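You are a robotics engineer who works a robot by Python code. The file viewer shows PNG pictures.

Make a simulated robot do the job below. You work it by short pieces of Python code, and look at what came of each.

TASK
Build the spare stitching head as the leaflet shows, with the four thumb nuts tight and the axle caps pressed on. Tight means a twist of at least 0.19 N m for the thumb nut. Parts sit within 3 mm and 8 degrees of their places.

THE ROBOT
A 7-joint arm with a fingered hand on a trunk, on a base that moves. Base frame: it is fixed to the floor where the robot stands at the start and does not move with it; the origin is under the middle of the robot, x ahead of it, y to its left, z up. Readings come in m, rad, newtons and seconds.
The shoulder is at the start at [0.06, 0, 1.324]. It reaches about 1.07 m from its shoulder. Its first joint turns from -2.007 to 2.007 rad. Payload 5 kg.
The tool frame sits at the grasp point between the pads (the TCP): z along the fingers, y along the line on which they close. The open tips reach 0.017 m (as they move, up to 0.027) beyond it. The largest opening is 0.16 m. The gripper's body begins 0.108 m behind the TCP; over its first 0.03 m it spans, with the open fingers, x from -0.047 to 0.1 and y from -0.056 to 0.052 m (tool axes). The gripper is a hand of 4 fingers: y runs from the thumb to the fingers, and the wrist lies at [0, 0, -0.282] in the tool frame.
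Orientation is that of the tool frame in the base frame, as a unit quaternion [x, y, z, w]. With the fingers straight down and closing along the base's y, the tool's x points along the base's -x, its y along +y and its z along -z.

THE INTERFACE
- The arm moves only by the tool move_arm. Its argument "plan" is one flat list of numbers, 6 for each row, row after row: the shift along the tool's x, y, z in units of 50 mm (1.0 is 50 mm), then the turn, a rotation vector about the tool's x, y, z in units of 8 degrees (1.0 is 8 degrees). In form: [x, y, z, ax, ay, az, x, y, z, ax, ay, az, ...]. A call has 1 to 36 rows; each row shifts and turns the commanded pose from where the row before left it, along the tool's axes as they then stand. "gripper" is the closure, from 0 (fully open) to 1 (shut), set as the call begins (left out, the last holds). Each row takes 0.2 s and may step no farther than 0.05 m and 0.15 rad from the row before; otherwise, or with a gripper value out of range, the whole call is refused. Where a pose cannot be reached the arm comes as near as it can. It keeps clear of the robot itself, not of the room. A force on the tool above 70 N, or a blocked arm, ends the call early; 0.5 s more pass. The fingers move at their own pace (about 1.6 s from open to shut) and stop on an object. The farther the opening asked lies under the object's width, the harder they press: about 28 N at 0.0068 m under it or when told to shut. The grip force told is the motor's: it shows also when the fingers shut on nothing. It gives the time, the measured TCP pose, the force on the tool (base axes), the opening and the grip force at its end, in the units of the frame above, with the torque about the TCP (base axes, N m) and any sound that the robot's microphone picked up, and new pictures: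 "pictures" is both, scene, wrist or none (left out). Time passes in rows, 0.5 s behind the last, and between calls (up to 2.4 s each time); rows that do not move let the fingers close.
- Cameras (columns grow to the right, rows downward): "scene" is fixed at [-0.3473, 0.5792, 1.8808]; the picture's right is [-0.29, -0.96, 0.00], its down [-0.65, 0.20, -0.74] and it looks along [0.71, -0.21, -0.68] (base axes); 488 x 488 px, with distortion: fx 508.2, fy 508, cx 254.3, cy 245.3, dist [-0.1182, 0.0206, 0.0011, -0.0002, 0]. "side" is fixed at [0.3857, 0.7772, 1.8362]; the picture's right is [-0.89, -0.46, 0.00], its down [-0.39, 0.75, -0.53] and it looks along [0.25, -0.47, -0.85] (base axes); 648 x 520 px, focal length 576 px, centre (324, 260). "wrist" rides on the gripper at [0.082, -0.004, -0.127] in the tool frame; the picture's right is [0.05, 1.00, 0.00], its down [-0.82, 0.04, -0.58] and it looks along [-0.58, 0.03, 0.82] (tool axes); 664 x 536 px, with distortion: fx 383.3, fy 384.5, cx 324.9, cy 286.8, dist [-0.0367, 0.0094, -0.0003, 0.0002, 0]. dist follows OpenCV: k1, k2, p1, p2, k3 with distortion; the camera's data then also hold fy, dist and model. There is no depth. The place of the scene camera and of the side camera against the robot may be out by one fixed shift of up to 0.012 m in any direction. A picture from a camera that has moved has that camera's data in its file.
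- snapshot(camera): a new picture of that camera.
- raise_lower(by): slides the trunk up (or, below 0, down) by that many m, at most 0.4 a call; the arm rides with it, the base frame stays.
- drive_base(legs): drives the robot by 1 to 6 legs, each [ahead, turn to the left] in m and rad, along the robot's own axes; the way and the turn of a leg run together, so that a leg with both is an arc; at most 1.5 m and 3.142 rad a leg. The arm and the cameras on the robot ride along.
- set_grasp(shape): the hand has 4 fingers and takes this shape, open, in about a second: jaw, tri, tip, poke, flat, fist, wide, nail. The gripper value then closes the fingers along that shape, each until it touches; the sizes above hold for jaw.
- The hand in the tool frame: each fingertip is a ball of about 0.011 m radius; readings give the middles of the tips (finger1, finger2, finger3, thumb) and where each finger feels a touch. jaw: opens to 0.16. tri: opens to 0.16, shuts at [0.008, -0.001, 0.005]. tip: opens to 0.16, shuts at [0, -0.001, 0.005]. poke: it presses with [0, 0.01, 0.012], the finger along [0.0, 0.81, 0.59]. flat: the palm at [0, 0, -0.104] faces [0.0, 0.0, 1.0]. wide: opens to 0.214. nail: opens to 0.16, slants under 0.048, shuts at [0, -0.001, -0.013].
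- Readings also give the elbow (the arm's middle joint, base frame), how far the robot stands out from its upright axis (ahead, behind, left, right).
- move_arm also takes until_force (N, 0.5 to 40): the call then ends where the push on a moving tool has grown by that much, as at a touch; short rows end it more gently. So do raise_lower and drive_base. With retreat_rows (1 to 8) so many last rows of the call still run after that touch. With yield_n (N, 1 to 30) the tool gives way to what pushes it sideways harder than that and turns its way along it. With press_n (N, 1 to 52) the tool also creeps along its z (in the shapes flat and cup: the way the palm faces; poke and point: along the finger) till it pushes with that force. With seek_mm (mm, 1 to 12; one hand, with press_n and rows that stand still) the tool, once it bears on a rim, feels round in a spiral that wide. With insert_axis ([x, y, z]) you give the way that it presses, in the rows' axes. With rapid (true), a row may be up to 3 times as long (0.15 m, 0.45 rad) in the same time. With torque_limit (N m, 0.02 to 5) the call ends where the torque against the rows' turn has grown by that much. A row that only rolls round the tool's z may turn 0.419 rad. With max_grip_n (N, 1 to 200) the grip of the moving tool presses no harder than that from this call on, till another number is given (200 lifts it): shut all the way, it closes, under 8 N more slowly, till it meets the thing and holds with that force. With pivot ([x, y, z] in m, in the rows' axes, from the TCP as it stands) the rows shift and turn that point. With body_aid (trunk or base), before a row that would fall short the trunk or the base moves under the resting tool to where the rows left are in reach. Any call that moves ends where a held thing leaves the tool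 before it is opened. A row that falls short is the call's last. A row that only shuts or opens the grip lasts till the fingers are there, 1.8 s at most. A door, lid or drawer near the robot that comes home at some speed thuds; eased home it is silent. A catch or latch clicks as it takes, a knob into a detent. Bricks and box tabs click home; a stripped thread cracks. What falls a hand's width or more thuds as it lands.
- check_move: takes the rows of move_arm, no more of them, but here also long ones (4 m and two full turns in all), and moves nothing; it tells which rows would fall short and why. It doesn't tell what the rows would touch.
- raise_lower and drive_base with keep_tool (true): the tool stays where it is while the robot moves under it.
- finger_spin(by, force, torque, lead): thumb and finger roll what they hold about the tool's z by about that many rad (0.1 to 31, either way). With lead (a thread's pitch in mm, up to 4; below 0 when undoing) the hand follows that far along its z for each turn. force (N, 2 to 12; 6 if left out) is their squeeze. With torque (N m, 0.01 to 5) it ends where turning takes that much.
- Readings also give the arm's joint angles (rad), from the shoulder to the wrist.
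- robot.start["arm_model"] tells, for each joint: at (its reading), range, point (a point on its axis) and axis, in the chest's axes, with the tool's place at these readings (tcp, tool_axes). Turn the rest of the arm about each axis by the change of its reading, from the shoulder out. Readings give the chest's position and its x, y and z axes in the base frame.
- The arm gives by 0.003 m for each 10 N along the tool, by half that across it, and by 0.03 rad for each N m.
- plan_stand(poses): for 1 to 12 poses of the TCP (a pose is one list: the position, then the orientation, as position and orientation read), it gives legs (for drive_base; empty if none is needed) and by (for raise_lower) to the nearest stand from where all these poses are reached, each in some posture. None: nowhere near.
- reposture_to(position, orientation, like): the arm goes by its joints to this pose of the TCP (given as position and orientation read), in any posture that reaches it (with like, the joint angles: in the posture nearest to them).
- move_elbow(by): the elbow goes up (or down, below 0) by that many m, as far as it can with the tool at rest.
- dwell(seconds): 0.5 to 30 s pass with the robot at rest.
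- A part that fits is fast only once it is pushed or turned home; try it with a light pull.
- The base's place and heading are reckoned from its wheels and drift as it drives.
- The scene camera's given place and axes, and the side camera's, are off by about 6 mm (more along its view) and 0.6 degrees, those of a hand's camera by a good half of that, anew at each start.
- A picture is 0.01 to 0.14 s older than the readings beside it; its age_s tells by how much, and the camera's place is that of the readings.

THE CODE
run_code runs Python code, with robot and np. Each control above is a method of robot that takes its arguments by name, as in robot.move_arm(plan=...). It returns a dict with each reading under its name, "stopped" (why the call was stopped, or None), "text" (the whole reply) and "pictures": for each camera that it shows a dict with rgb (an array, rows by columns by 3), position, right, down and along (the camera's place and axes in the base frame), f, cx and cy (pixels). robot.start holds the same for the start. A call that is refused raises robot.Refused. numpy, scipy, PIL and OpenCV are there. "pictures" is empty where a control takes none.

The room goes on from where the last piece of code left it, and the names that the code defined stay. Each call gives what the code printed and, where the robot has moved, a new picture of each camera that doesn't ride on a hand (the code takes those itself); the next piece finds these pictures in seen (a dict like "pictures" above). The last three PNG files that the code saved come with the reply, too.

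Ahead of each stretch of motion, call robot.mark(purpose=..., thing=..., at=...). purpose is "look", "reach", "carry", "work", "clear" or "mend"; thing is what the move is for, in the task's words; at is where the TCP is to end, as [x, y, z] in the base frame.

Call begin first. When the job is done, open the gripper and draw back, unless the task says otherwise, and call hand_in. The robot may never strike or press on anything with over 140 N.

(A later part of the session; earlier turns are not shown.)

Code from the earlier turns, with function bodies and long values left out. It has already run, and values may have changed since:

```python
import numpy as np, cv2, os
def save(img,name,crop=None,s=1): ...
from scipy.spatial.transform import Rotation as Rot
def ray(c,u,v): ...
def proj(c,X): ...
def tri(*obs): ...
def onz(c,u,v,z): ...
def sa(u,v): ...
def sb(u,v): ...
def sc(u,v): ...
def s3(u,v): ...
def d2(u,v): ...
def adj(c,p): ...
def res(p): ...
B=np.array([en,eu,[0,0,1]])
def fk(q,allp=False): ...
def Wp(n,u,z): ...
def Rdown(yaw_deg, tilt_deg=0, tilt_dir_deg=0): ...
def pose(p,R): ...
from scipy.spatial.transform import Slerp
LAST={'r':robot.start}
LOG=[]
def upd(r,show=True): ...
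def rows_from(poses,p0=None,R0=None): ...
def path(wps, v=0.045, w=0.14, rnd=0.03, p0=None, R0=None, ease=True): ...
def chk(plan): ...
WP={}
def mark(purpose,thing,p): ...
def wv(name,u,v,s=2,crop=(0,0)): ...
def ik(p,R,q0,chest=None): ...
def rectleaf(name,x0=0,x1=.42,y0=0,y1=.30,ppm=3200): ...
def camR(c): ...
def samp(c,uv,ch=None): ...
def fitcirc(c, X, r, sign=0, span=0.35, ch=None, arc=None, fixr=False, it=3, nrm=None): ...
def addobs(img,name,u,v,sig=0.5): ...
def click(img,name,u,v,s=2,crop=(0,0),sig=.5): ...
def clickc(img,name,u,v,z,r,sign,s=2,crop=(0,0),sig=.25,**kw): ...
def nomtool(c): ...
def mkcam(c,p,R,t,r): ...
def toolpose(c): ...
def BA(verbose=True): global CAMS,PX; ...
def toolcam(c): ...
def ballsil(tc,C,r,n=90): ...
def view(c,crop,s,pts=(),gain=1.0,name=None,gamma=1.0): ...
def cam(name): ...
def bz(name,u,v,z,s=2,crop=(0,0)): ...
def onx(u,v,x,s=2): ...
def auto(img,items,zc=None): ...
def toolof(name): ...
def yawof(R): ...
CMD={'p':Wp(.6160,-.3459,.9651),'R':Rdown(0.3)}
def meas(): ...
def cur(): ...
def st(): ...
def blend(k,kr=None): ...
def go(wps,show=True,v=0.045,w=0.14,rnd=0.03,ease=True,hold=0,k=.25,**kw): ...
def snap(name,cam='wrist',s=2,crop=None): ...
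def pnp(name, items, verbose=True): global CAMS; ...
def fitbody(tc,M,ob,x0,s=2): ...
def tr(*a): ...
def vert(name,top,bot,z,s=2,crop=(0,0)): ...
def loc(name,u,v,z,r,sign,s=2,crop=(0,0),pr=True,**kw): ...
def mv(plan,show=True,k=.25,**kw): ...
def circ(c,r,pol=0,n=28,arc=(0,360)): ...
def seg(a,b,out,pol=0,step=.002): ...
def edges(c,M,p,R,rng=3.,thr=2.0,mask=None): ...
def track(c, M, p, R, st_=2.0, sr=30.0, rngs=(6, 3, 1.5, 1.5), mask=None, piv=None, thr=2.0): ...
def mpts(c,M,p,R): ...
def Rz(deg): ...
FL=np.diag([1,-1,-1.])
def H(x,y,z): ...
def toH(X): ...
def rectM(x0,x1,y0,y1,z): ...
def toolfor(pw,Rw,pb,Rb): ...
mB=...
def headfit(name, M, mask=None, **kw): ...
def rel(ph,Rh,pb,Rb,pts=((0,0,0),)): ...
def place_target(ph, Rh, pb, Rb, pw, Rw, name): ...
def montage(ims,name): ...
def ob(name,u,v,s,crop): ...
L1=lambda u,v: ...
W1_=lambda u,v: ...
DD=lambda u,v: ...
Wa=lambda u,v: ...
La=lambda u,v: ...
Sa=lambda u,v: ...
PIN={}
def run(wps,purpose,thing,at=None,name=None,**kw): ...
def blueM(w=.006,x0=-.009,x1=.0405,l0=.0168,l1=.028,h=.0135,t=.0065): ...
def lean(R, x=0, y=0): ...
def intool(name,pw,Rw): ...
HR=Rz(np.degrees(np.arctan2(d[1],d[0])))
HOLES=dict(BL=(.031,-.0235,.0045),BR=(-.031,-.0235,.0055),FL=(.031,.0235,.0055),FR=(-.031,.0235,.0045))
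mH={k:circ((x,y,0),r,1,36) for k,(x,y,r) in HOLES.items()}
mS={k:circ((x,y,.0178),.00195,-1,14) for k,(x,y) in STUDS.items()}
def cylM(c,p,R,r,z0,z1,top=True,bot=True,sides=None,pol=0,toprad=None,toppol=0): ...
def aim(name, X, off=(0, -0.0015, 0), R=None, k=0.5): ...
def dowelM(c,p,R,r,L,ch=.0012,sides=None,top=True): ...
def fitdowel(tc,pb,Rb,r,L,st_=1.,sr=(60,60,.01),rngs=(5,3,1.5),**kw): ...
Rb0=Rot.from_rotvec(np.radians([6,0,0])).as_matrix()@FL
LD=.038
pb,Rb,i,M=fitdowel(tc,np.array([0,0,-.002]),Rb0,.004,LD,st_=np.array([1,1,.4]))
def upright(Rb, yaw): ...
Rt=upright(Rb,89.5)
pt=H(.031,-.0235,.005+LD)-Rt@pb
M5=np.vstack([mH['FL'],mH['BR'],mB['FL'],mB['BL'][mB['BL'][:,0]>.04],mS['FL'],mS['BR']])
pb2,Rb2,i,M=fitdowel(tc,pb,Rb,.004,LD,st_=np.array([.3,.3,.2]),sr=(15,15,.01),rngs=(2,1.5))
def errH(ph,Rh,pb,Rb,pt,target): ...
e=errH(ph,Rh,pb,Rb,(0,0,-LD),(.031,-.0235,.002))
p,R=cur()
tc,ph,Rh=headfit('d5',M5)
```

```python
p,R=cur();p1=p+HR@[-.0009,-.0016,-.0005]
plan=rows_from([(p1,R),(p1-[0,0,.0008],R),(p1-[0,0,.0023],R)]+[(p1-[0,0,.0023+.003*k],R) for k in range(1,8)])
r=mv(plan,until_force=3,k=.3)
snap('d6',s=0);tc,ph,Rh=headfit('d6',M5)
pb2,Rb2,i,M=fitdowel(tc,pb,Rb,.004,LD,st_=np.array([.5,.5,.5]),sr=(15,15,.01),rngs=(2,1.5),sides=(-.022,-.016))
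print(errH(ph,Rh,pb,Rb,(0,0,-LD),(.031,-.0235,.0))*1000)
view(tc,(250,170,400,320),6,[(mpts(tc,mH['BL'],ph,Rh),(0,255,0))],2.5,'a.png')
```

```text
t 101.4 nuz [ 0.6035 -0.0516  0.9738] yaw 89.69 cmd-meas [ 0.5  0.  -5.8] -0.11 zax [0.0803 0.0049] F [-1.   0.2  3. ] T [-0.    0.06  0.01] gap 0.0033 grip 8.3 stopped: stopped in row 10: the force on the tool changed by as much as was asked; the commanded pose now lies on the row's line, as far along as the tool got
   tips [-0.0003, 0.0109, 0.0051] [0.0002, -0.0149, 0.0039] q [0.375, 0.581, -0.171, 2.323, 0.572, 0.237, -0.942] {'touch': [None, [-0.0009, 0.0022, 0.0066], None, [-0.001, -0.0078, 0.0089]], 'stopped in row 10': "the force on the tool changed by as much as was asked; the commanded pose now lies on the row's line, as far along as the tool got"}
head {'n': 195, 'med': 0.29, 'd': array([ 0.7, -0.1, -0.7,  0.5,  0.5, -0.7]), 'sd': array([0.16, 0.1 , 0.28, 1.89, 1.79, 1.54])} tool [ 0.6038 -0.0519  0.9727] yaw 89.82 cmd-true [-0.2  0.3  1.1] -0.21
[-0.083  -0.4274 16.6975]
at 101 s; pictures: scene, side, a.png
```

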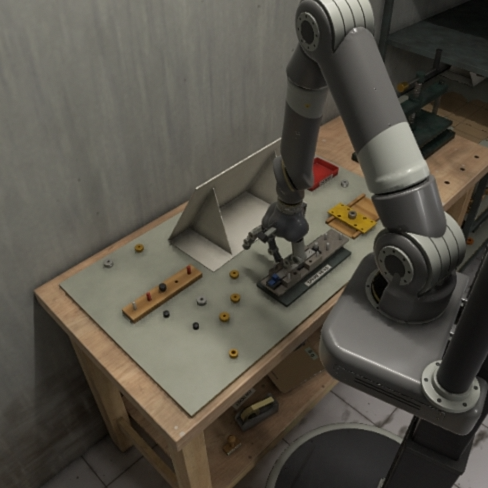

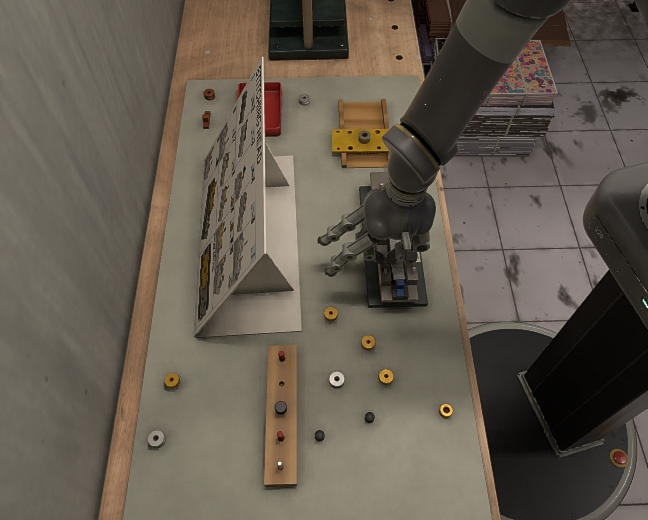

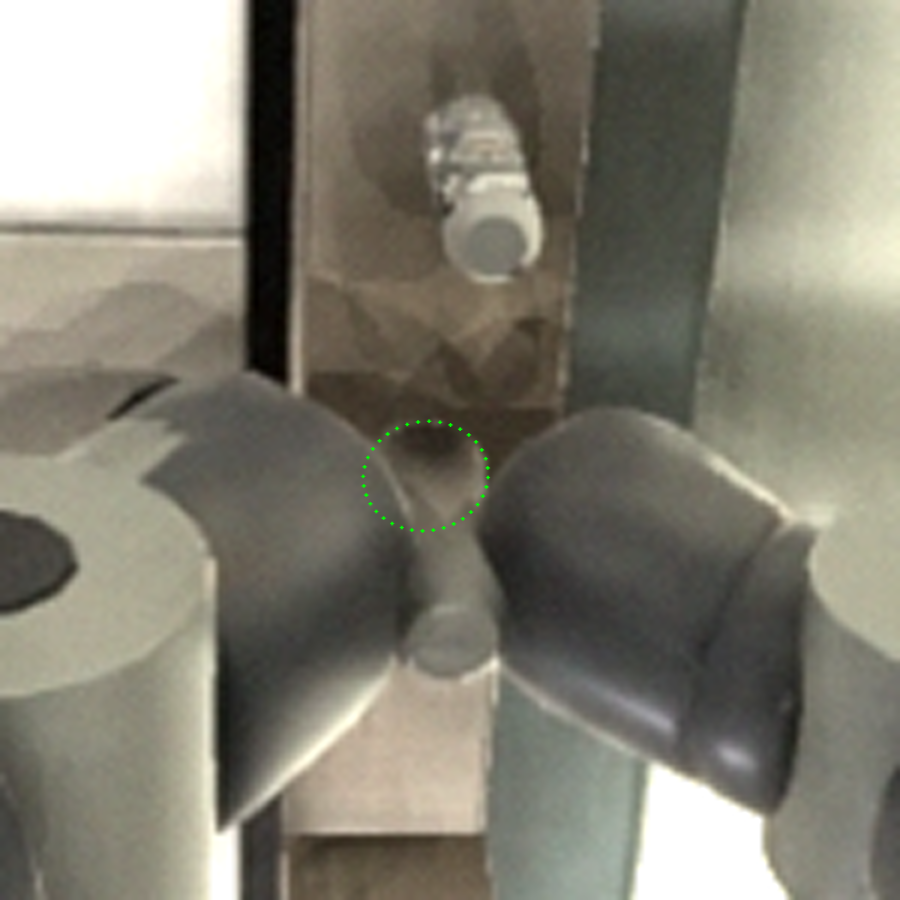

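```python
def release(thing,g,up=.04,lift0=.001):
    p,R=cur();mark('clear',thing,p+[0,0,up])
    mv(rows_from([(p+[0,0,lift0],R)])+[0]*6,show=False,gripper=g,k=0)
    p,R=cur();return go([(p+[0,0,up],R)],v=.025,show=False,k=.1)
release('steel dowel',.89,.035)
snap('d7',s=0);tc,ph,Rh=headfit('d7',M5)
c=cam('d7')
view(tc,(250,130,400,320),6,[(proj(tc,[ph+Rh@[.031,-.0235,z] for z in(0,.005,.01,.015,.02)]),(0,255,0))],2.2,'a.png')
Rd=lean(Rdown(90),y=4.7)
q=B@PIN['pD']
r=run([(Wp(.62,.12,1.02),Rd),(Wp(q[0]-.01,q[1]-.01,.99),Rd),(Wp(q[0]+.001,q[1],.955),Rd)],'reach','steel dowel',PIN['pD'],'e1',gripper=.88,rnd=.05,k=.1)
```

```text
head {'n': 206, 'med': 0.22, 'd': array([ 0.8, -0.7, -1. ,  0.5,  0.1, -0.2]), 'sd': array([0.18, 0.16, 0.35, 1.91, 1.85, 1.61])} tool [ 0.6036 -0.0526  1.0082] yaw 89.75 cmd-true [-0.1  0.9  1.5] -0.14
t 106.1 nuz [0.7945 0.2884 0.9541] yaw 90.09 cmd-meas [-1.9  0.9  0.9] -0.09 zax [0.0768 0.0032] F [ 0.9 -0.8  0.5] T [-0.    0.04 -0.02] gap 0.0173 grip 0.1 stopped: None
   tips [-0.0005, 0.0204, 0.0069] [0.0001, -0.0224, 0.005] q [-0.457, 0.969, -0.421, 1.583, 0.354, 0.731, -0.169]
at 106 s; pictures: scene, side, a.png, e1.png
```

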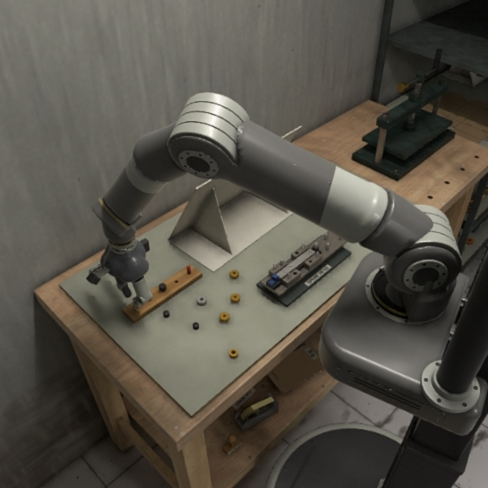

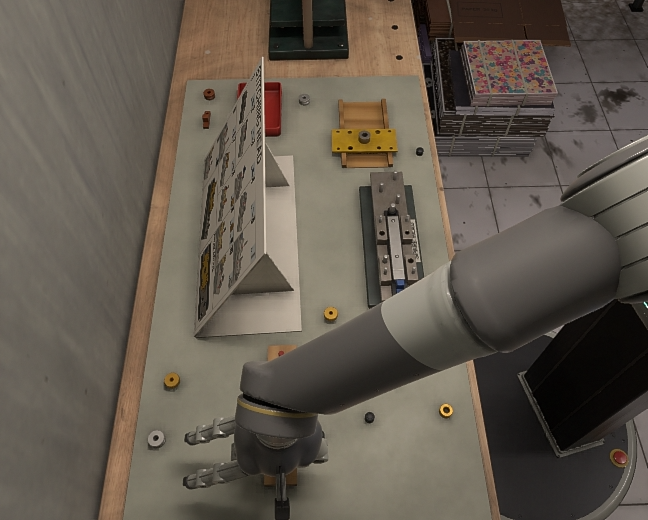

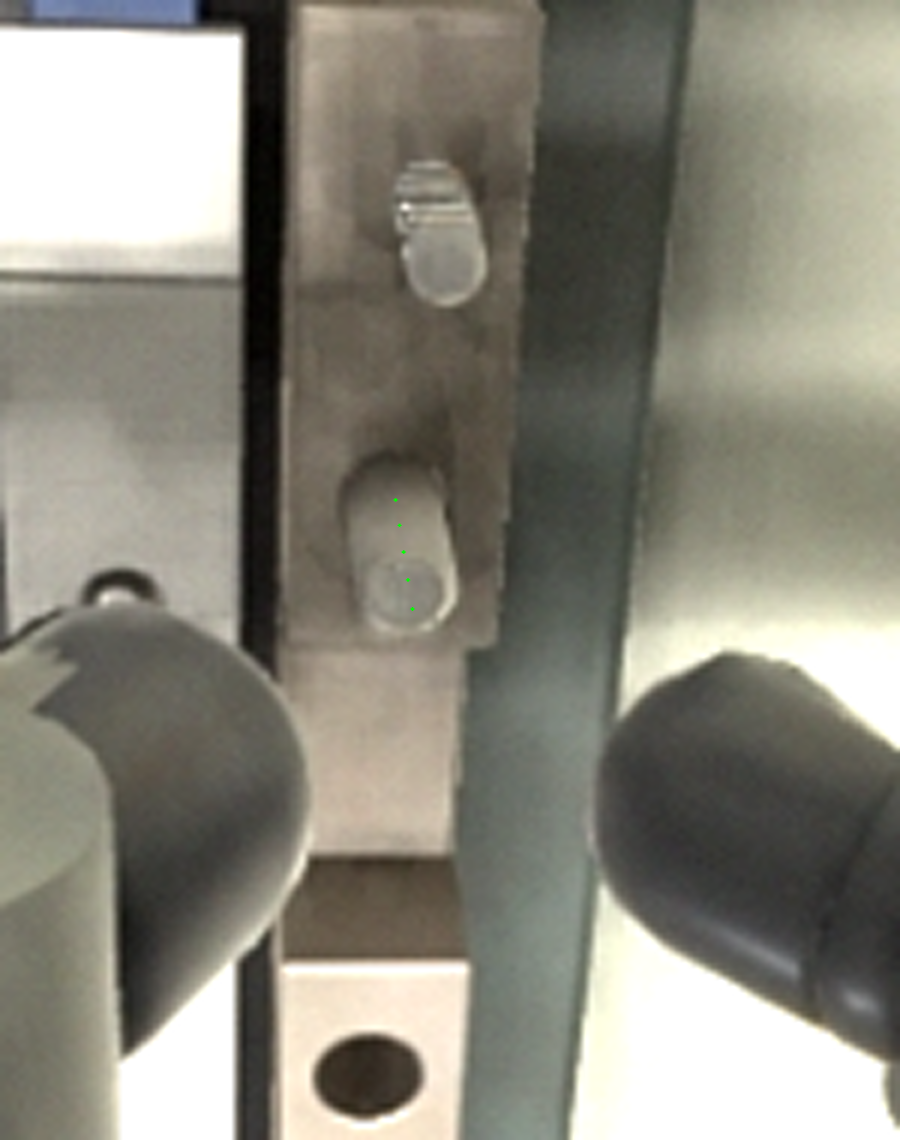

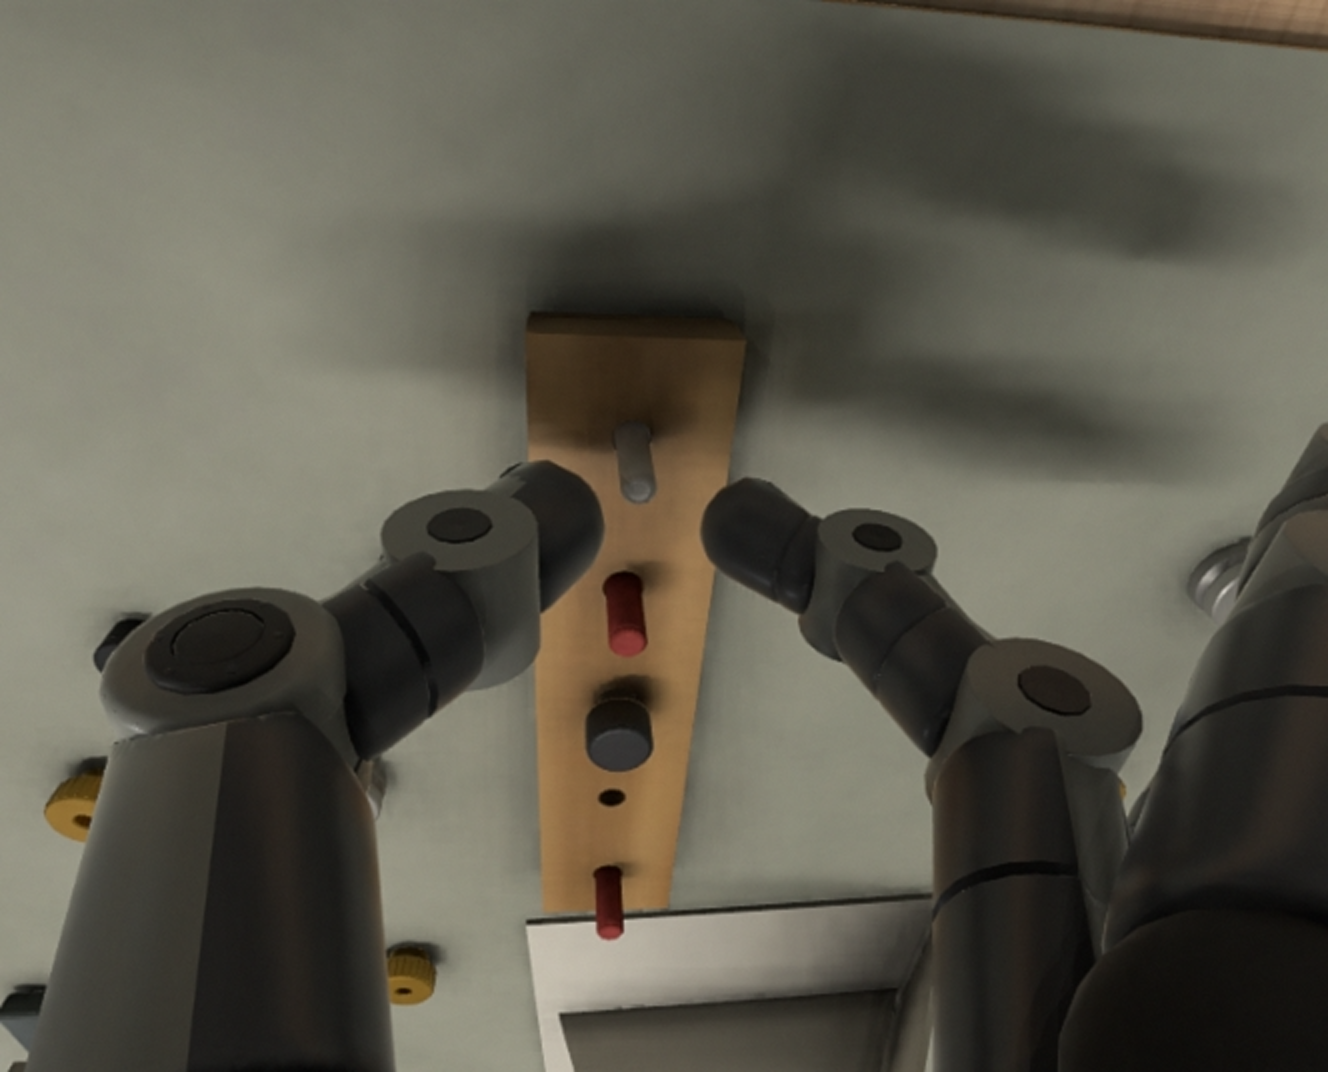

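```python
def findpin(name,u,v,r,ztop=.9333):
    c=cam(name);X=onz(c,(u+.5)/2-.5,(v+.5)/2-.5,ztop);M=cylM(c,X,B.T,r,-.0255,-.0013,toprad=(r-.0013,0),toppol=0)
    p,R,i=track(c,M,X,B.T,st_=np.array([1,1,.2]),sr=np.array([10,10,.01]),rngs=(3,1.5));print('pin',B@p,i);return p
def pickpin(name,X,r,tag,depth=.001,grip=8,thing='dowel',at=None):
    p,R=cur();g=X-R@np.array([-.0003,-.0013,-depth])
    go([(g+[0,0,.008],R),(g,R)],v=.008,k=.2)
    c=snap(tag+'a',s=0);tc=toolcam(c)
    pb,Rb=intool(tag+'a',X,B.T);M=cylM(tc,pb,Rb,r,-.0255,-.0013,toprad=(r-.0013,0),toppol=0)
    pb,Rb,i=track(tc,M,pb,Rb,st_=np.array([1,1,.3]),sr=np.array([5,5,.01]),rngs=(4,2,1.5));print('in tool',pb,i)
    e=(pb+Rb@[0,0,-.006])-np.array([0,-.0018,0]);e[2]=0
    mark('carry',thing,at);p,R=cur()
    if np.abs(e).max()>.0012: mv(rows_from([(p+R@e*.7,R)]),show=False,k=0)
    mv([0]*6*2,gripper=1,max_grip_n=grip,k=0)
    p,R=cur();go([(p+[0,0,.014],R),(p+[0,0,.035],R)],v=.012,k=.1)
    c=snap(tag+'b',s=0);tc=toolcam(c)
    pb,Rb,i,M=fitdowel(tc,np.array([pb[0]-e[0]*.7*(np.abs(e).max()>.0012),-.001,pb[2]-.0003]),Rb,r,LD,st_=np.array([1,1,.4]),sr=(30,30,.01))
    print('held',pb,np.degrees(Rot.from_matrix(Rb@Rb_noyaw(Rb).T@Rb_noyaw(Rb)).as_rotvec()) if 0 else Rb[:,2],i)
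    view(tc,(280,180,370,300),9,[(mpts(tc,M,pb,Rb),(255,0,0))],2,'a.png')
    return pb,Rb
X=findpin('e1',639,490,.004)
pb,Rb=pickpin('e1',X,.004,'e2',thing='steel dowel',at=H(-.031,.0235,.02))
```

```text
pin [0.7923 0.2897 0.9333] {'n': 86, 'med': 0.17, 'd': array([-0.2,  0.1, -0. ,  2. , -1.4,  0. ]), 'sd': array([0.17, 0.19, 0.2 , 8.62, 8.  , 0.01])}
t 107.5 nuz [0.7954 0.2903 0.9319] yaw 90.09 cmd-meas [-1.6 -0.3  0.5] -0.08 zax [0.0822 0.0018] F [ 0.3 -0.2  0.5] T [ 0.    0.02 -0.01] gap 0.0173 grip 0.0 stopped: None
   tips [-0.0005, 0.0204, 0.0069] [0.0001, -0.0224, 0.005] q [-0.443, 1.011, -0.401, 1.567, 0.377, 0.693, -0.166] 
in tool [-0.0005 -0.0016 -0.002 ] {'n': 85, 'med': 0.18, 'd': array([ 0.2,  0.5,  0. , -0.4,  0.4,  0. ]), 'sd': array([0.26, 0.09, 0.29, 4.57, 4.88, 0.01])}
t 109.0 nuz [0.795  0.2905 0.9321] yaw 90.09 cmd-meas [-1.  -0.4  0.2] -0.06 zax [0.0822 0.0018] F [-0.1 -0.   0.2] T [0.02 0.01 0.  ] gap 0.0039 grip 7.8 stopped: None
   tips [-0.0001, 0.012, 0.0057] [-0.0004, -0.0145, 0.0045] q [-0.443, 1.009, -0.4, 1.569, 0.377, 0.693, -0.166] {'mean force': [-0.11, -0.03, -0.01], 'touch': [None, [-0.0008, 0.0038, 0.0055], None, [0.0002, -0.0042, 0.0047]]}
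t 110.3 nuz [0.7938 0.2894 0.967 ] yaw 90.09 cmd-meas [0.2 0.6 0.3] -0.06 zax [0.0822 0.0018] F [-0.5  0.2  0.1] T [-0.01  0.   -0.04] gap 0.0039 grip 8.3 stopped: None
   tips [-0.0001, 0.012, 0.0057] [-0.0004, -0.0145, 0.0045] q [-0.461, 0.946, -0.424, 1.592, 0.339, 0.744, -0.164] {'touch': [None, [-0.0008, 0.0039, 0.0044], None, [-0.0002, -0.0043, 0.004]]}
held [-0.0012  0.0004 -0.0024] [-0.0017  0.1088 -0.9941] {'n': 74, 'med': 0.27, 'd': array([-0.8,  1.4, -0.1, 28. ,  3.9,  0. ]), 'sd': array([0.35, 0.22, 0.38, 8.13, 9.31, 0.01])}
at 110 s; pictures: scene, side, a.png
```

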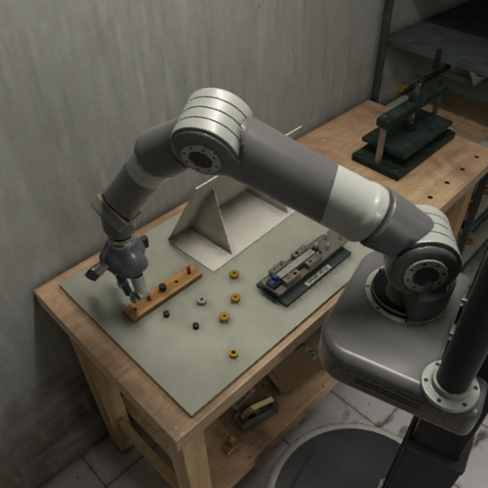

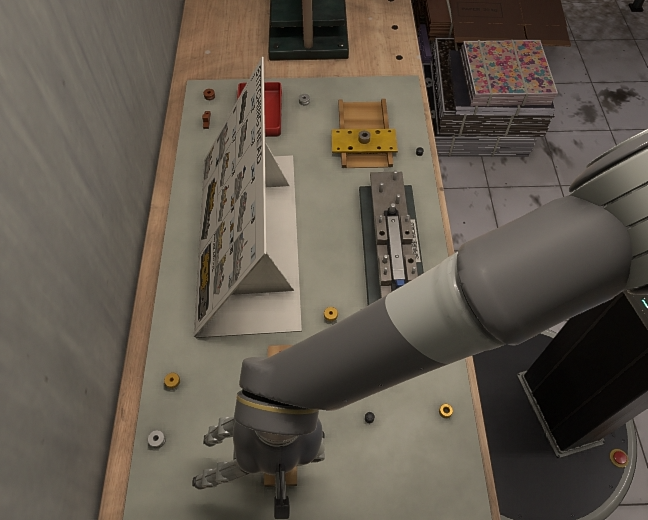

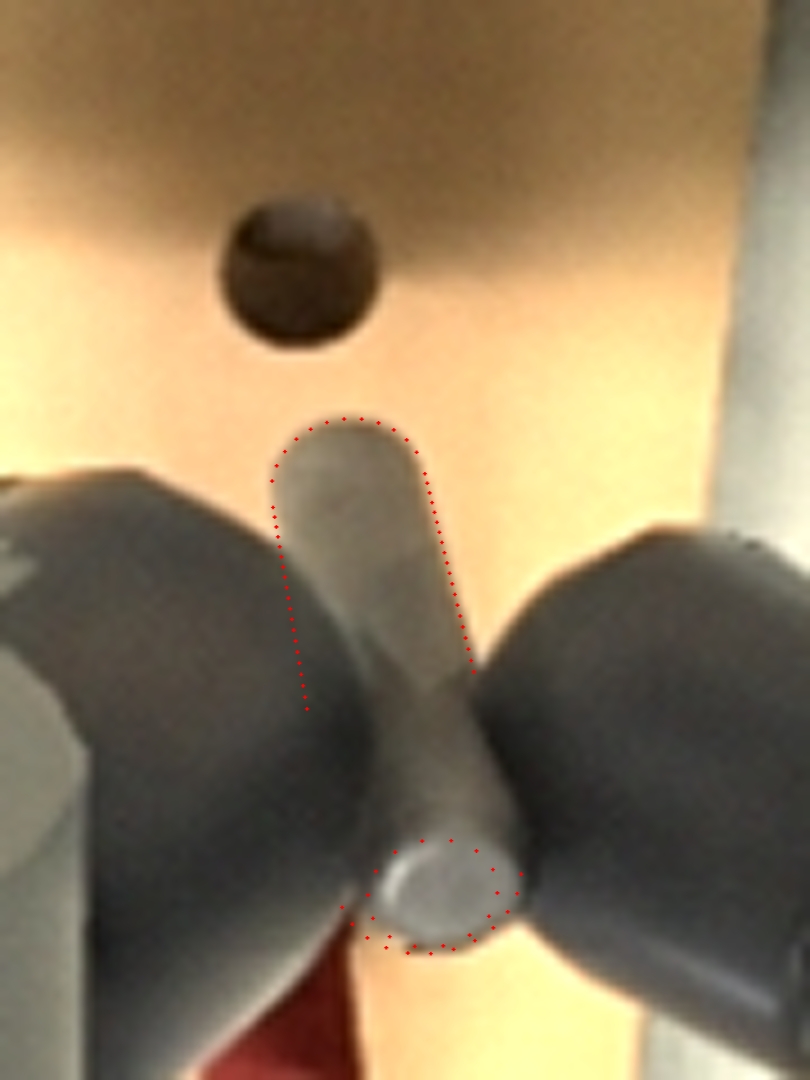

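```python
tc=toolcam(WP['e2b'])
Rb0=Rot.from_rotvec(np.radians([7.3,0,0])).as_matrix()@FL
pb,Rb,i,M=fitdowel(tc,np.array([-.001,.001,-.0023]),Rb0,.004,LD,st_=np.array([1,1,.3]),sr=(30,30,.01),rngs=(3,1.5),sides=(-.0368,-.02));print(pb,Rb[:,2],i)
def hoverpin(pb,Rb,hole,via,name,thing,L=None,yaw=89.5):
    L=L or LD;x,y,_=HOLES[hole]
    Rt=upright(Rb,yaw);pt=H(x,y,.004+L)-Rt@pb
    wps=[(v,Rt) for v in via]+[(pt+[0,0,.03],Rt),(pt+[0,0,.006],Rt)]
    r=run(wps,'carry',thing,pt-[0,0,.02],rnd=.04,k=0,show=False)
    r=go([(pt,Rt)],v=.004,ease=False,k=.1);snap(name,s=0)
hoverpin(pb,Rb,'FR',[Wp(.76,.27,1.015),Wp(.60,.10,1.04)],'e3','steel dowel')
M6=np.vstack([mH['FL'],mH['BR'],mB['FL'],mB['BL'],mS['FL'],mS['BL'],mS['FR']])
tc,ph,Rh=headfit('e3',M6)
pb2,Rb2,i,M=fitdowel(tc,pb,Rb,.004,LD,st_=np.array([.3,.3,.2]),sr=(15,15,.01),rngs=(2,1.5),sides=(-.0368,-.02));print(pb2,Rb2[:,2],i)
print(errH(ph,Rh,pb2,Rb2,(0,0,-LD),(-.031,.0235,0))*1000)
montage([view(tc,(290,190,350,300),9,[(mpts(tc,M,pb2,Rb2),(255,0,0)),(mpts(tc,mH['FR'],ph,Rh),(0,255,0))],2.5),view(tc,(260,0,500,330),3,[(mpts(tc,M6,ph,Rh),(0,255,0))],1.8)],'a.png')
```

```text
[-0.0013  0.001  -0.0023] [-0.0034  0.1274 -0.9918] {'n': 67, 'med': 0.13, 'd': array([-0.3, -0. , -0. ,  0.3,  3.4,  0. ]), 'sd': array([0.29, 0.2 , 0.29, 7.32, 8.48, 0.01])}
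t 114.4 nuz [ 0.5555 -0.1123  0.9917] yaw 89.29 cmd-meas [-0.9 -0.3  1.2] 0.20 zax [ 0.13   -0.0058] F [ 0.3 -0.2 -1.1] T [0.04 0.   0.01] gap 0.004 grip 8.0 stopped: None
   tips [-0.0001, 0.012, 0.0057] [-0.0004, -0.0145, 0.0045] q [0.709, 0.489, -0.047, 2.435, 0.627, 0.147, -1.183] {'touch': [None, [-0.0009, 0.0039, 0.0051], None, [-0.0005, -0.0043, 0.0047]]}
head {'n': 189, 'med': 0.21, 'd': array([ 0.4,  0.4, -0.8, -0. ,  0.6, -1.5]), 'sd': array([0.11, 0.13, 0.23, 1.91, 1.78, 1.34])} tool [ 0.5547 -0.1123  0.9909] yaw 89.32 cmd-true [ 0.  -0.3  1.9] 0.14
[-0.0014  0.0011 -0.0024] [-0.0065  0.123  -0.9924] {'n': 65, 'med': 0.24, 'd': array([-0.1,  0.1, -0. , -4.4,  3.1,  0. ]), 'sd': array([0.21, 0.17, 0.19, 6.31, 9.  , 0.01])}
[-0.2028  0.455  -2.0357]
[540, 720]
at 114 s; pictures: scene, side, a.png
```

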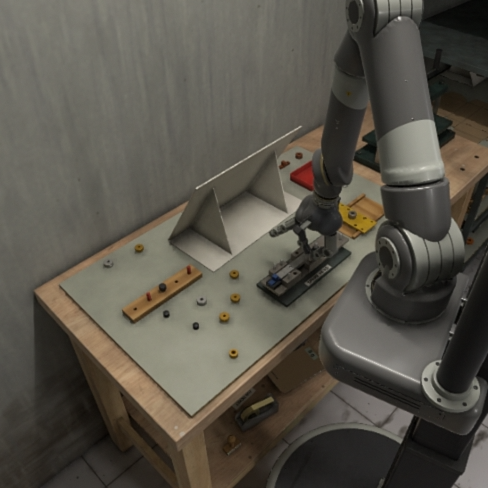

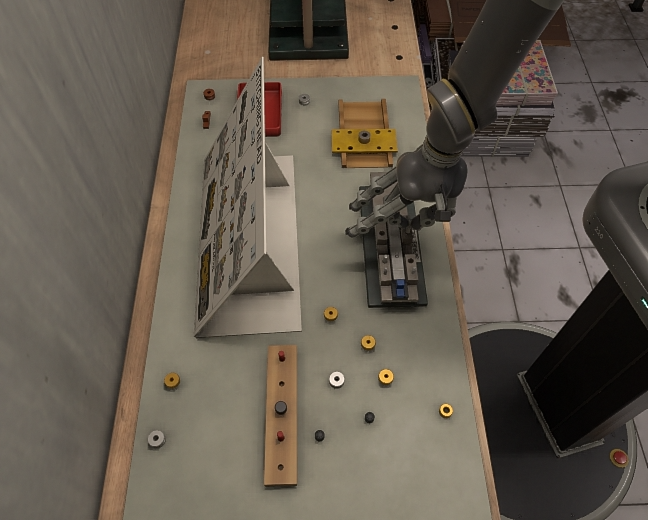

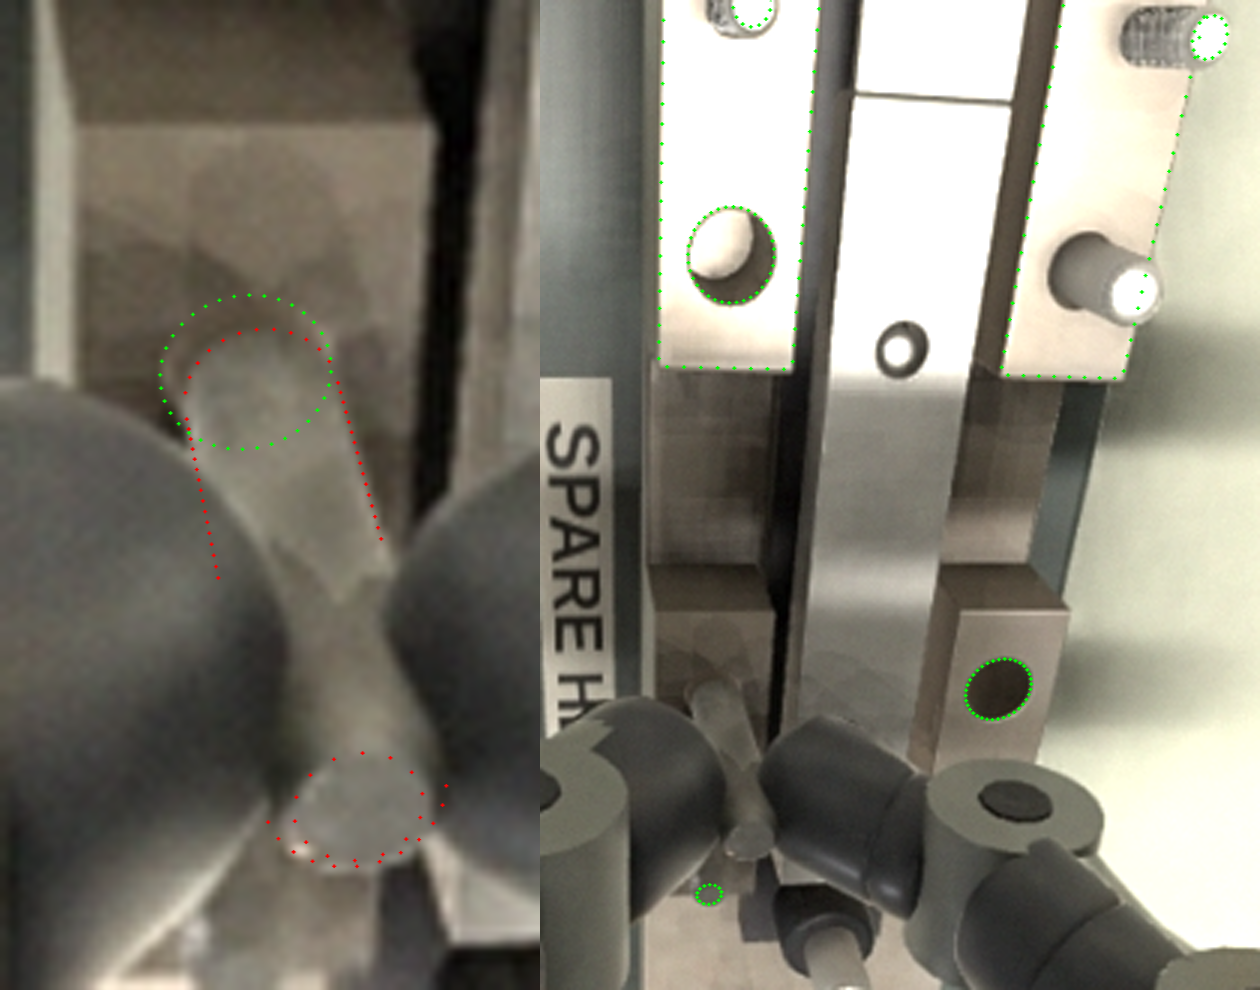

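```python
def insert(e,depth=.021,f=3,step=.003):
    p,R=cur();p1=p+HR@[e[0],e[1],-.0006]
    n=int(np.ceil((depth-.003)/step))
    plan=rows_from([(p1,R),(p1-[0,0,.001],R),(p1-[0,0,.0026],R)]+[(p1-[0,0,.0026+(depth-.003)*k/n],R) for k in range(1,n+1)])
    return mv(plan,until_force=f,k=.3)
z0=meas()[0][2]
r=insert([-.0001,.0004],.0205)
print('sunk',z0-meas()[0][2])
if z0-meas()[0][2]>.012:
    release('steel dowel',.885,.035)
    snap('e4',s=0);tc,ph,Rh=headfit('e4',M6)
    view(tc,(250,60,470,320),5,[(proj(tc,[ph+Rh@[x,y,z] for z in(0,.017) for x,y in[(.031,-.0235),(-.031,.0235)]]),(0,255,0))],1.8,'a.png')
```

```text
t 116.0 nuz [ 0.5557 -0.1137  0.9862] yaw 89.13 cmd-meas [ -1.4   1.  -14.1] 0.34 zax [ 0.13  -0.006] F [ 0.1 -0.8 -0.7] T [ 0.01  0.03 -0.02] gap 0.0045 grip 7.9 stopped: stopped in row 5: the force on the tool changed by as much as was asked; the commanded pose now lies on the row's line, as far along as the tool got
   tips [-0.0001, 0.012, 0.0057] [-0.0001, -0.0138, 0.0046] q [0.731, 0.504, -0.024, 2.433, 0.637, 0.127, -1.187] {'touch': [None, [-0.0003, 0.0047, 0.0041], None, [-0.0011, -0.0026, 0.0052]], 'stopped in row 5': "the force on the tool changed by as much as was asked; the commanded pose now lies on the row's line, as far along as the tool got"}
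sunk 0.00550000000000006
at 116 s; pictures: scene, side
```

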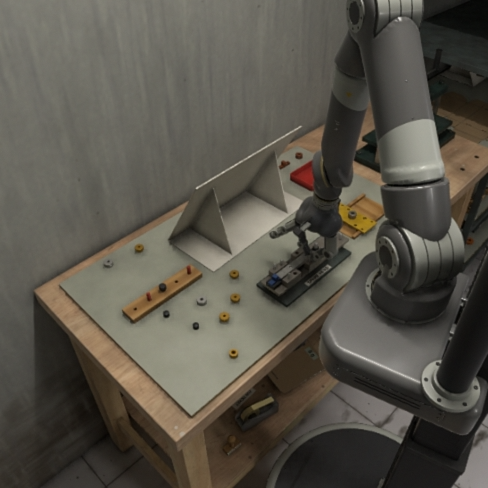

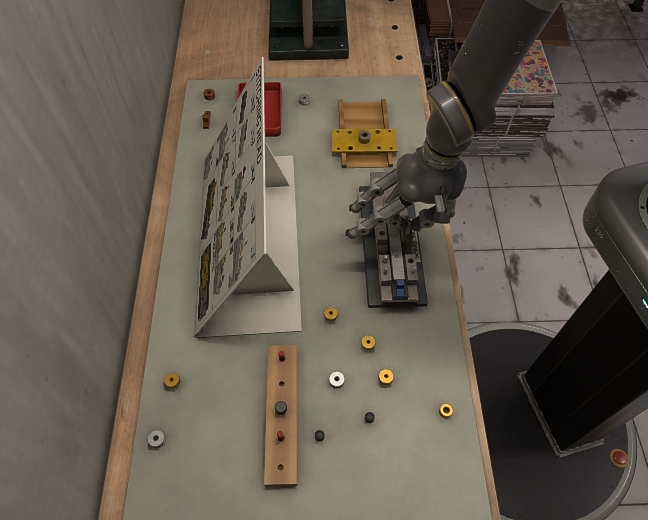

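```python
snap('e4',s=0);tc,ph,Rh=headfit('e4',M6)
print(errH(ph,Rh,pb,Rb,(0,0,-LD),(-.031,.0235,0))*1000,errH(ph,Rh,pb,Rb,(0,0,0),(-.031,.0235,0))*1000)
M=dowelM(tc,pb,Rb,.004,LD)
montage([view(tc,(290,190,350,300),10,[(mpts(tc,M,pb,Rb),(255,0,0)),(mpts(tc,mH['FR'],ph,Rh),(0,255,0))],2.5),view(tc,(290,190,350,300),10,[],2.5)],'a.png')
```

```text
head {'n': 187, 'med': 0.22, 'd': array([ 0.3,  0.9, -0.6,  0.1,  0.9,  0.2]), 'sd': array([0.11, 0.12, 0.24, 1.92, 1.8 , 1.36])} tool [ 0.5544 -0.1129  0.9856] yaw 89.27 cmd-true [ 1.2 -0.7  0.6] 0.09
[ 0.3942 -0.056   3.3246] [  0.298   -0.1899 -34.6751]
[600, 600]
at 116 s; pictures: a.png
```

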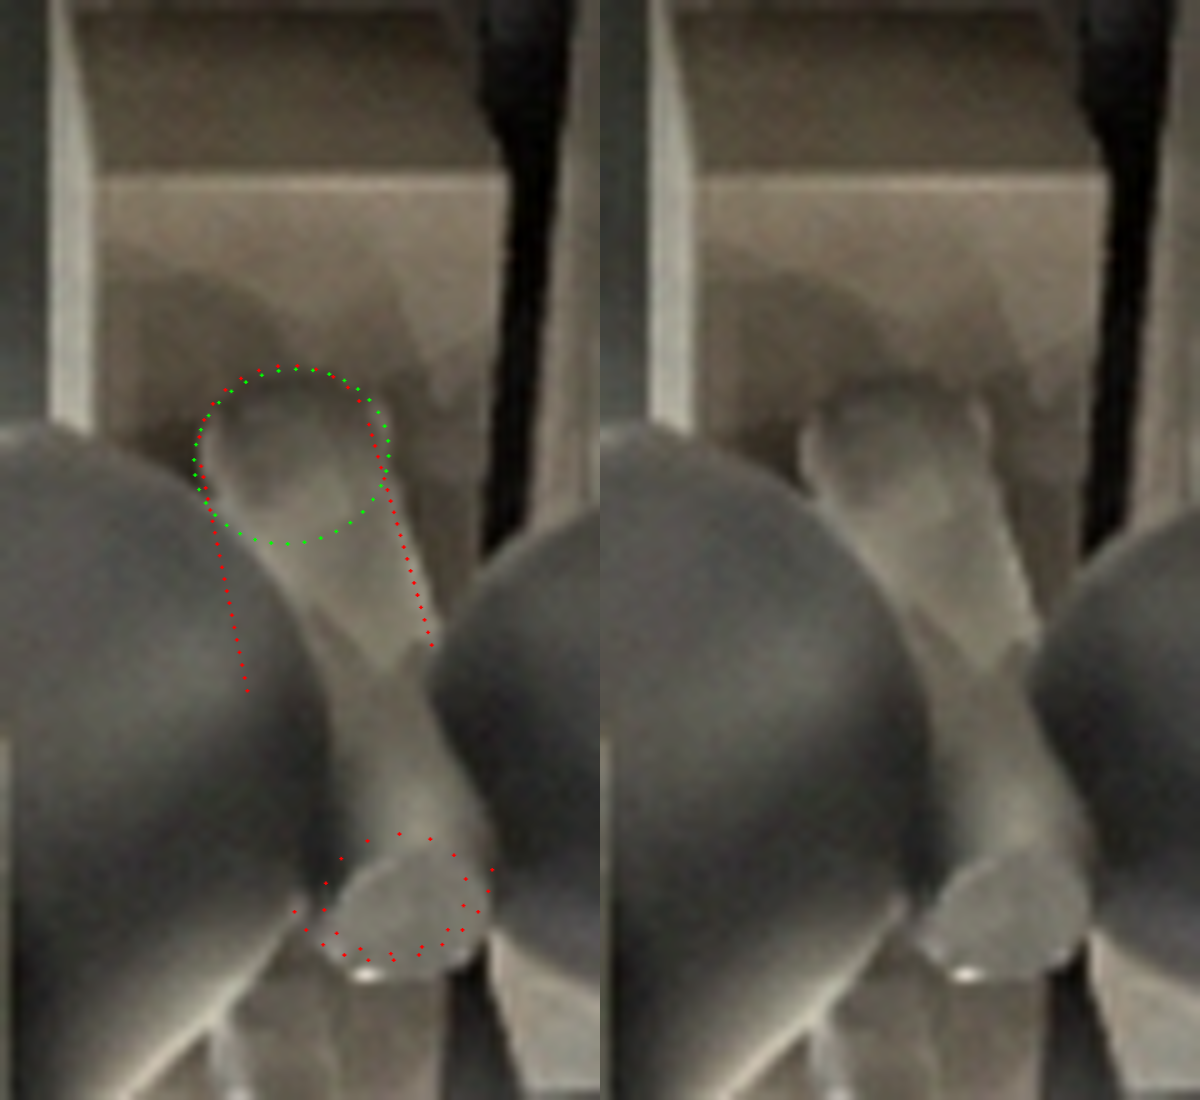

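```python
def mv(plan,show=True,k=.15,**kw):
    r=robot.move_arm(plan=[float(x) for x in plan],**kw);LAST['r']=r
    p,R=cur();tr_=[(p,R)]
    for row in np.array(plan,float).reshape(-1,6):
        p=p+R@row[:3]*.05;R=R@Rot.from_rotvec(row[3:]*np.radians(8)).as_matrix();tr_.append((p,R))
    CMD['p'],CMD['R']=p,R
    if r['stopped'] and "row's line" in r['stopped']:
        m,Rm=meas();best=None
        for (a,Ra),(b,Rb_) in zip(tr_[:-1],tr_[1:]):
            d=b-a;t=np.clip((m-a)@d/max(d@d,1e-12),0,1);q=a+t*d;e=np.linalg.norm(q-m)
            if best is None or e<best[0]: best=(e,q,Slerp([0,1],Rot.from_matrix([Ra,Rb_]))(t).as_matrix())
        CMD['p'],CMD['R']=best[1],best[2]
        if show: st()
        dR=Rot.from_matrix(CMD['R'].T@Rm).magnitude();blend(.1,1 if dR>.012 else .1)
    else:
        if show: st()
        dR=Rot.from_matrix(R.T@meas()[1]).magnitude()
        if r['stopped'] or 'press_n' in kw or 'yield_n' in kw: blend(1,1 if dR>.008 else .3)
        elif np.abs(plan).sum()>0: blend(k)
    LOG.append(r['text']);return r
CMD['p']=Wp(.5544,-.1127,.986)
p,R=cur();z0=meas()[0][2]
r=go([(p+HR@[.0002,0,-.0145],R)],v=.003,ease=False,until_force=3.5)
print('sunk',z0-meas()[0][2])
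if z0-meas()[0][2]>.009:
    release('steel dowel',.885,.035)
    snap('e5',s=0);tc,ph,Rh=headfit('e5',M6)
    view(tc,(250,60,470,320),5,[(proj(tc,[ph+Rh@[x,y,z] for z in(0,.017) for x,y in[(.031,-.0235),(-.031,.0235)]]),(0,255,0))],1.8,'a.png')
```

```text
t 117.3 nuz [ 0.5567 -0.1129  0.9718] yaw 89.13 cmd-meas [-2.3  0.4 -0.3] 0.24 zax [ 0.13  -0.006] F [-1.  -1.1  0.9] T [-0.    0.01  0.02] gap 0.0045 grip 8.1 stopped: None
   tips [-0.0001, 0.012, 0.0057] [-0.0001, -0.0138, 0.0046] q [0.778, 0.548, 0.028, 2.423, 0.654, 0.079, -1.19] {'touch': [None, [-0.0008, 0.0047, 0.0047], None, [-0.0008, -0.0032, 0.0048]]}
sunk 0.014399999999999968
head {'n': 195, 'med': 0.21, 'd': array([ 0.4, -0.6, -0.3,  0.5,  0.6, -0.6]), 'sd': array([0.13, 0.15, 0.27, 1.92, 1.83, 1.44])} tool [ 0.5543 -0.1119  1.0068] yaw 89.22 cmd-true [ 0.5 -0.6  0.7] 0.07
at 119 s; pictures: scene, side, a.png
```

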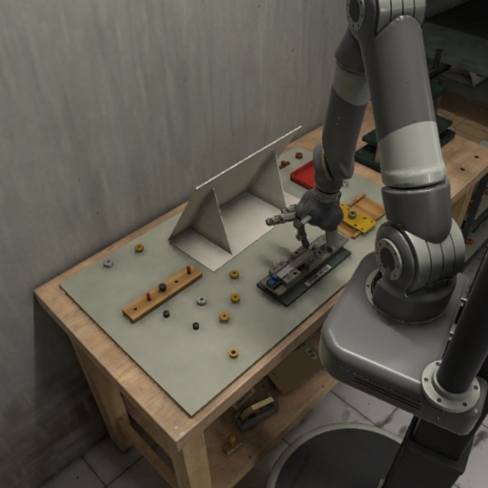

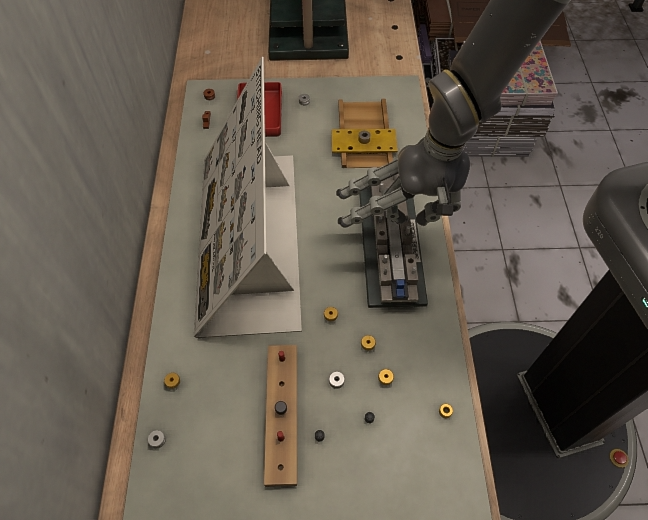

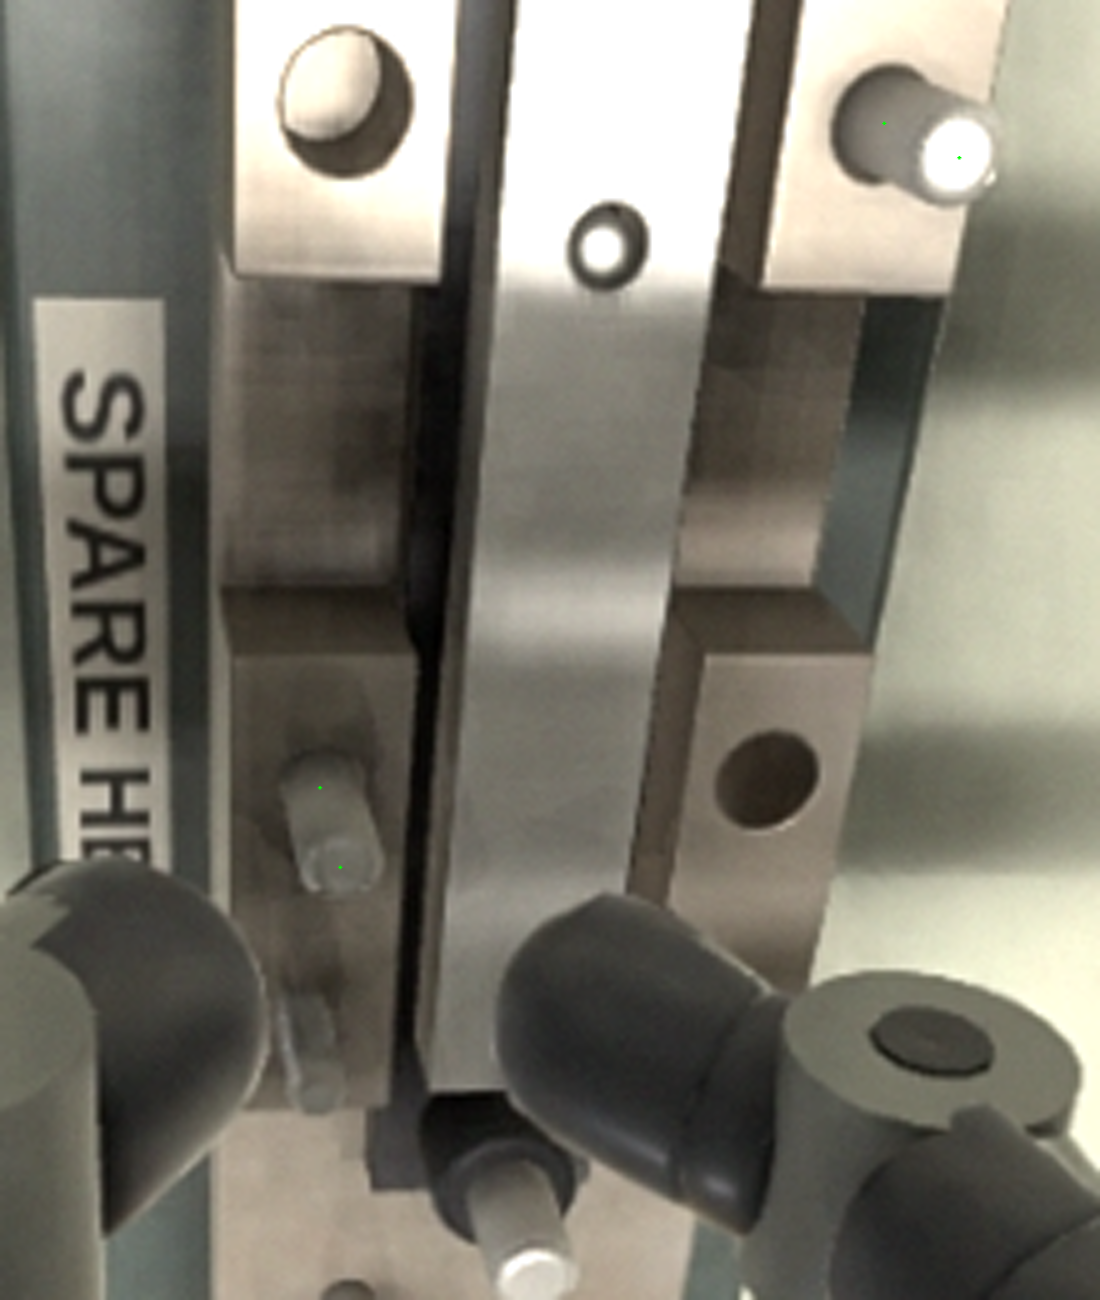

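```python
LD=.036
Rd=lean(Rdown(90),y=5.5)
r=run([(Wp(.60,.10,1.03),Rd),(Wp(.775,.235,.99),Rd),(Wp(.793,.245,.955),Rd)],'reach','red dowel',PIN['pC'],gripper=.87,rnd=.05,k=0)
snap('f1',s=0);uv=proj(cam('f1'),Wp(.792,.245,.9333))*2+.5
X=findpin('f1',*uv,.005);c=cam('f1');M=cylM(c,X,B.T,.005,-.0255,-.0013,toprad=(.0037,0))
view(c,(270,180,380,380),5,[(mpts(c,M,X,B.T),(0,255,0))],1.8,'a.png')
```

```text
t 122.0 nuz [0.7931 0.2457 0.9567] yaw 90.02 cmd-meas [-0.1 -0.7 -1.7] -0.02 zax [ 0.0969 -0.0036] F [-0.8 -0.4  0.4] T [-0.   -0.02  0.03] gap 0.0205 grip 0.0 stopped: None
   tips [-0.0002, 0.0207, 0.0064] [-0.0001, -0.0237, 0.0041] q [-0.278, 0.895, -0.248, 1.669, 0.159, 0.607, -0.051] 
pin [0.7924 0.2463 0.9333] {'n': 96, 'med': 0.25, 'd': array([-0.3,  1.3, -0. ,  1.6,  0.4, -0. ]), 'sd': array([0.17, 0.18, 0.2 , 7.81, 7.78, 0.01])}
at 122 s; pictures: scene, side, a.png
```

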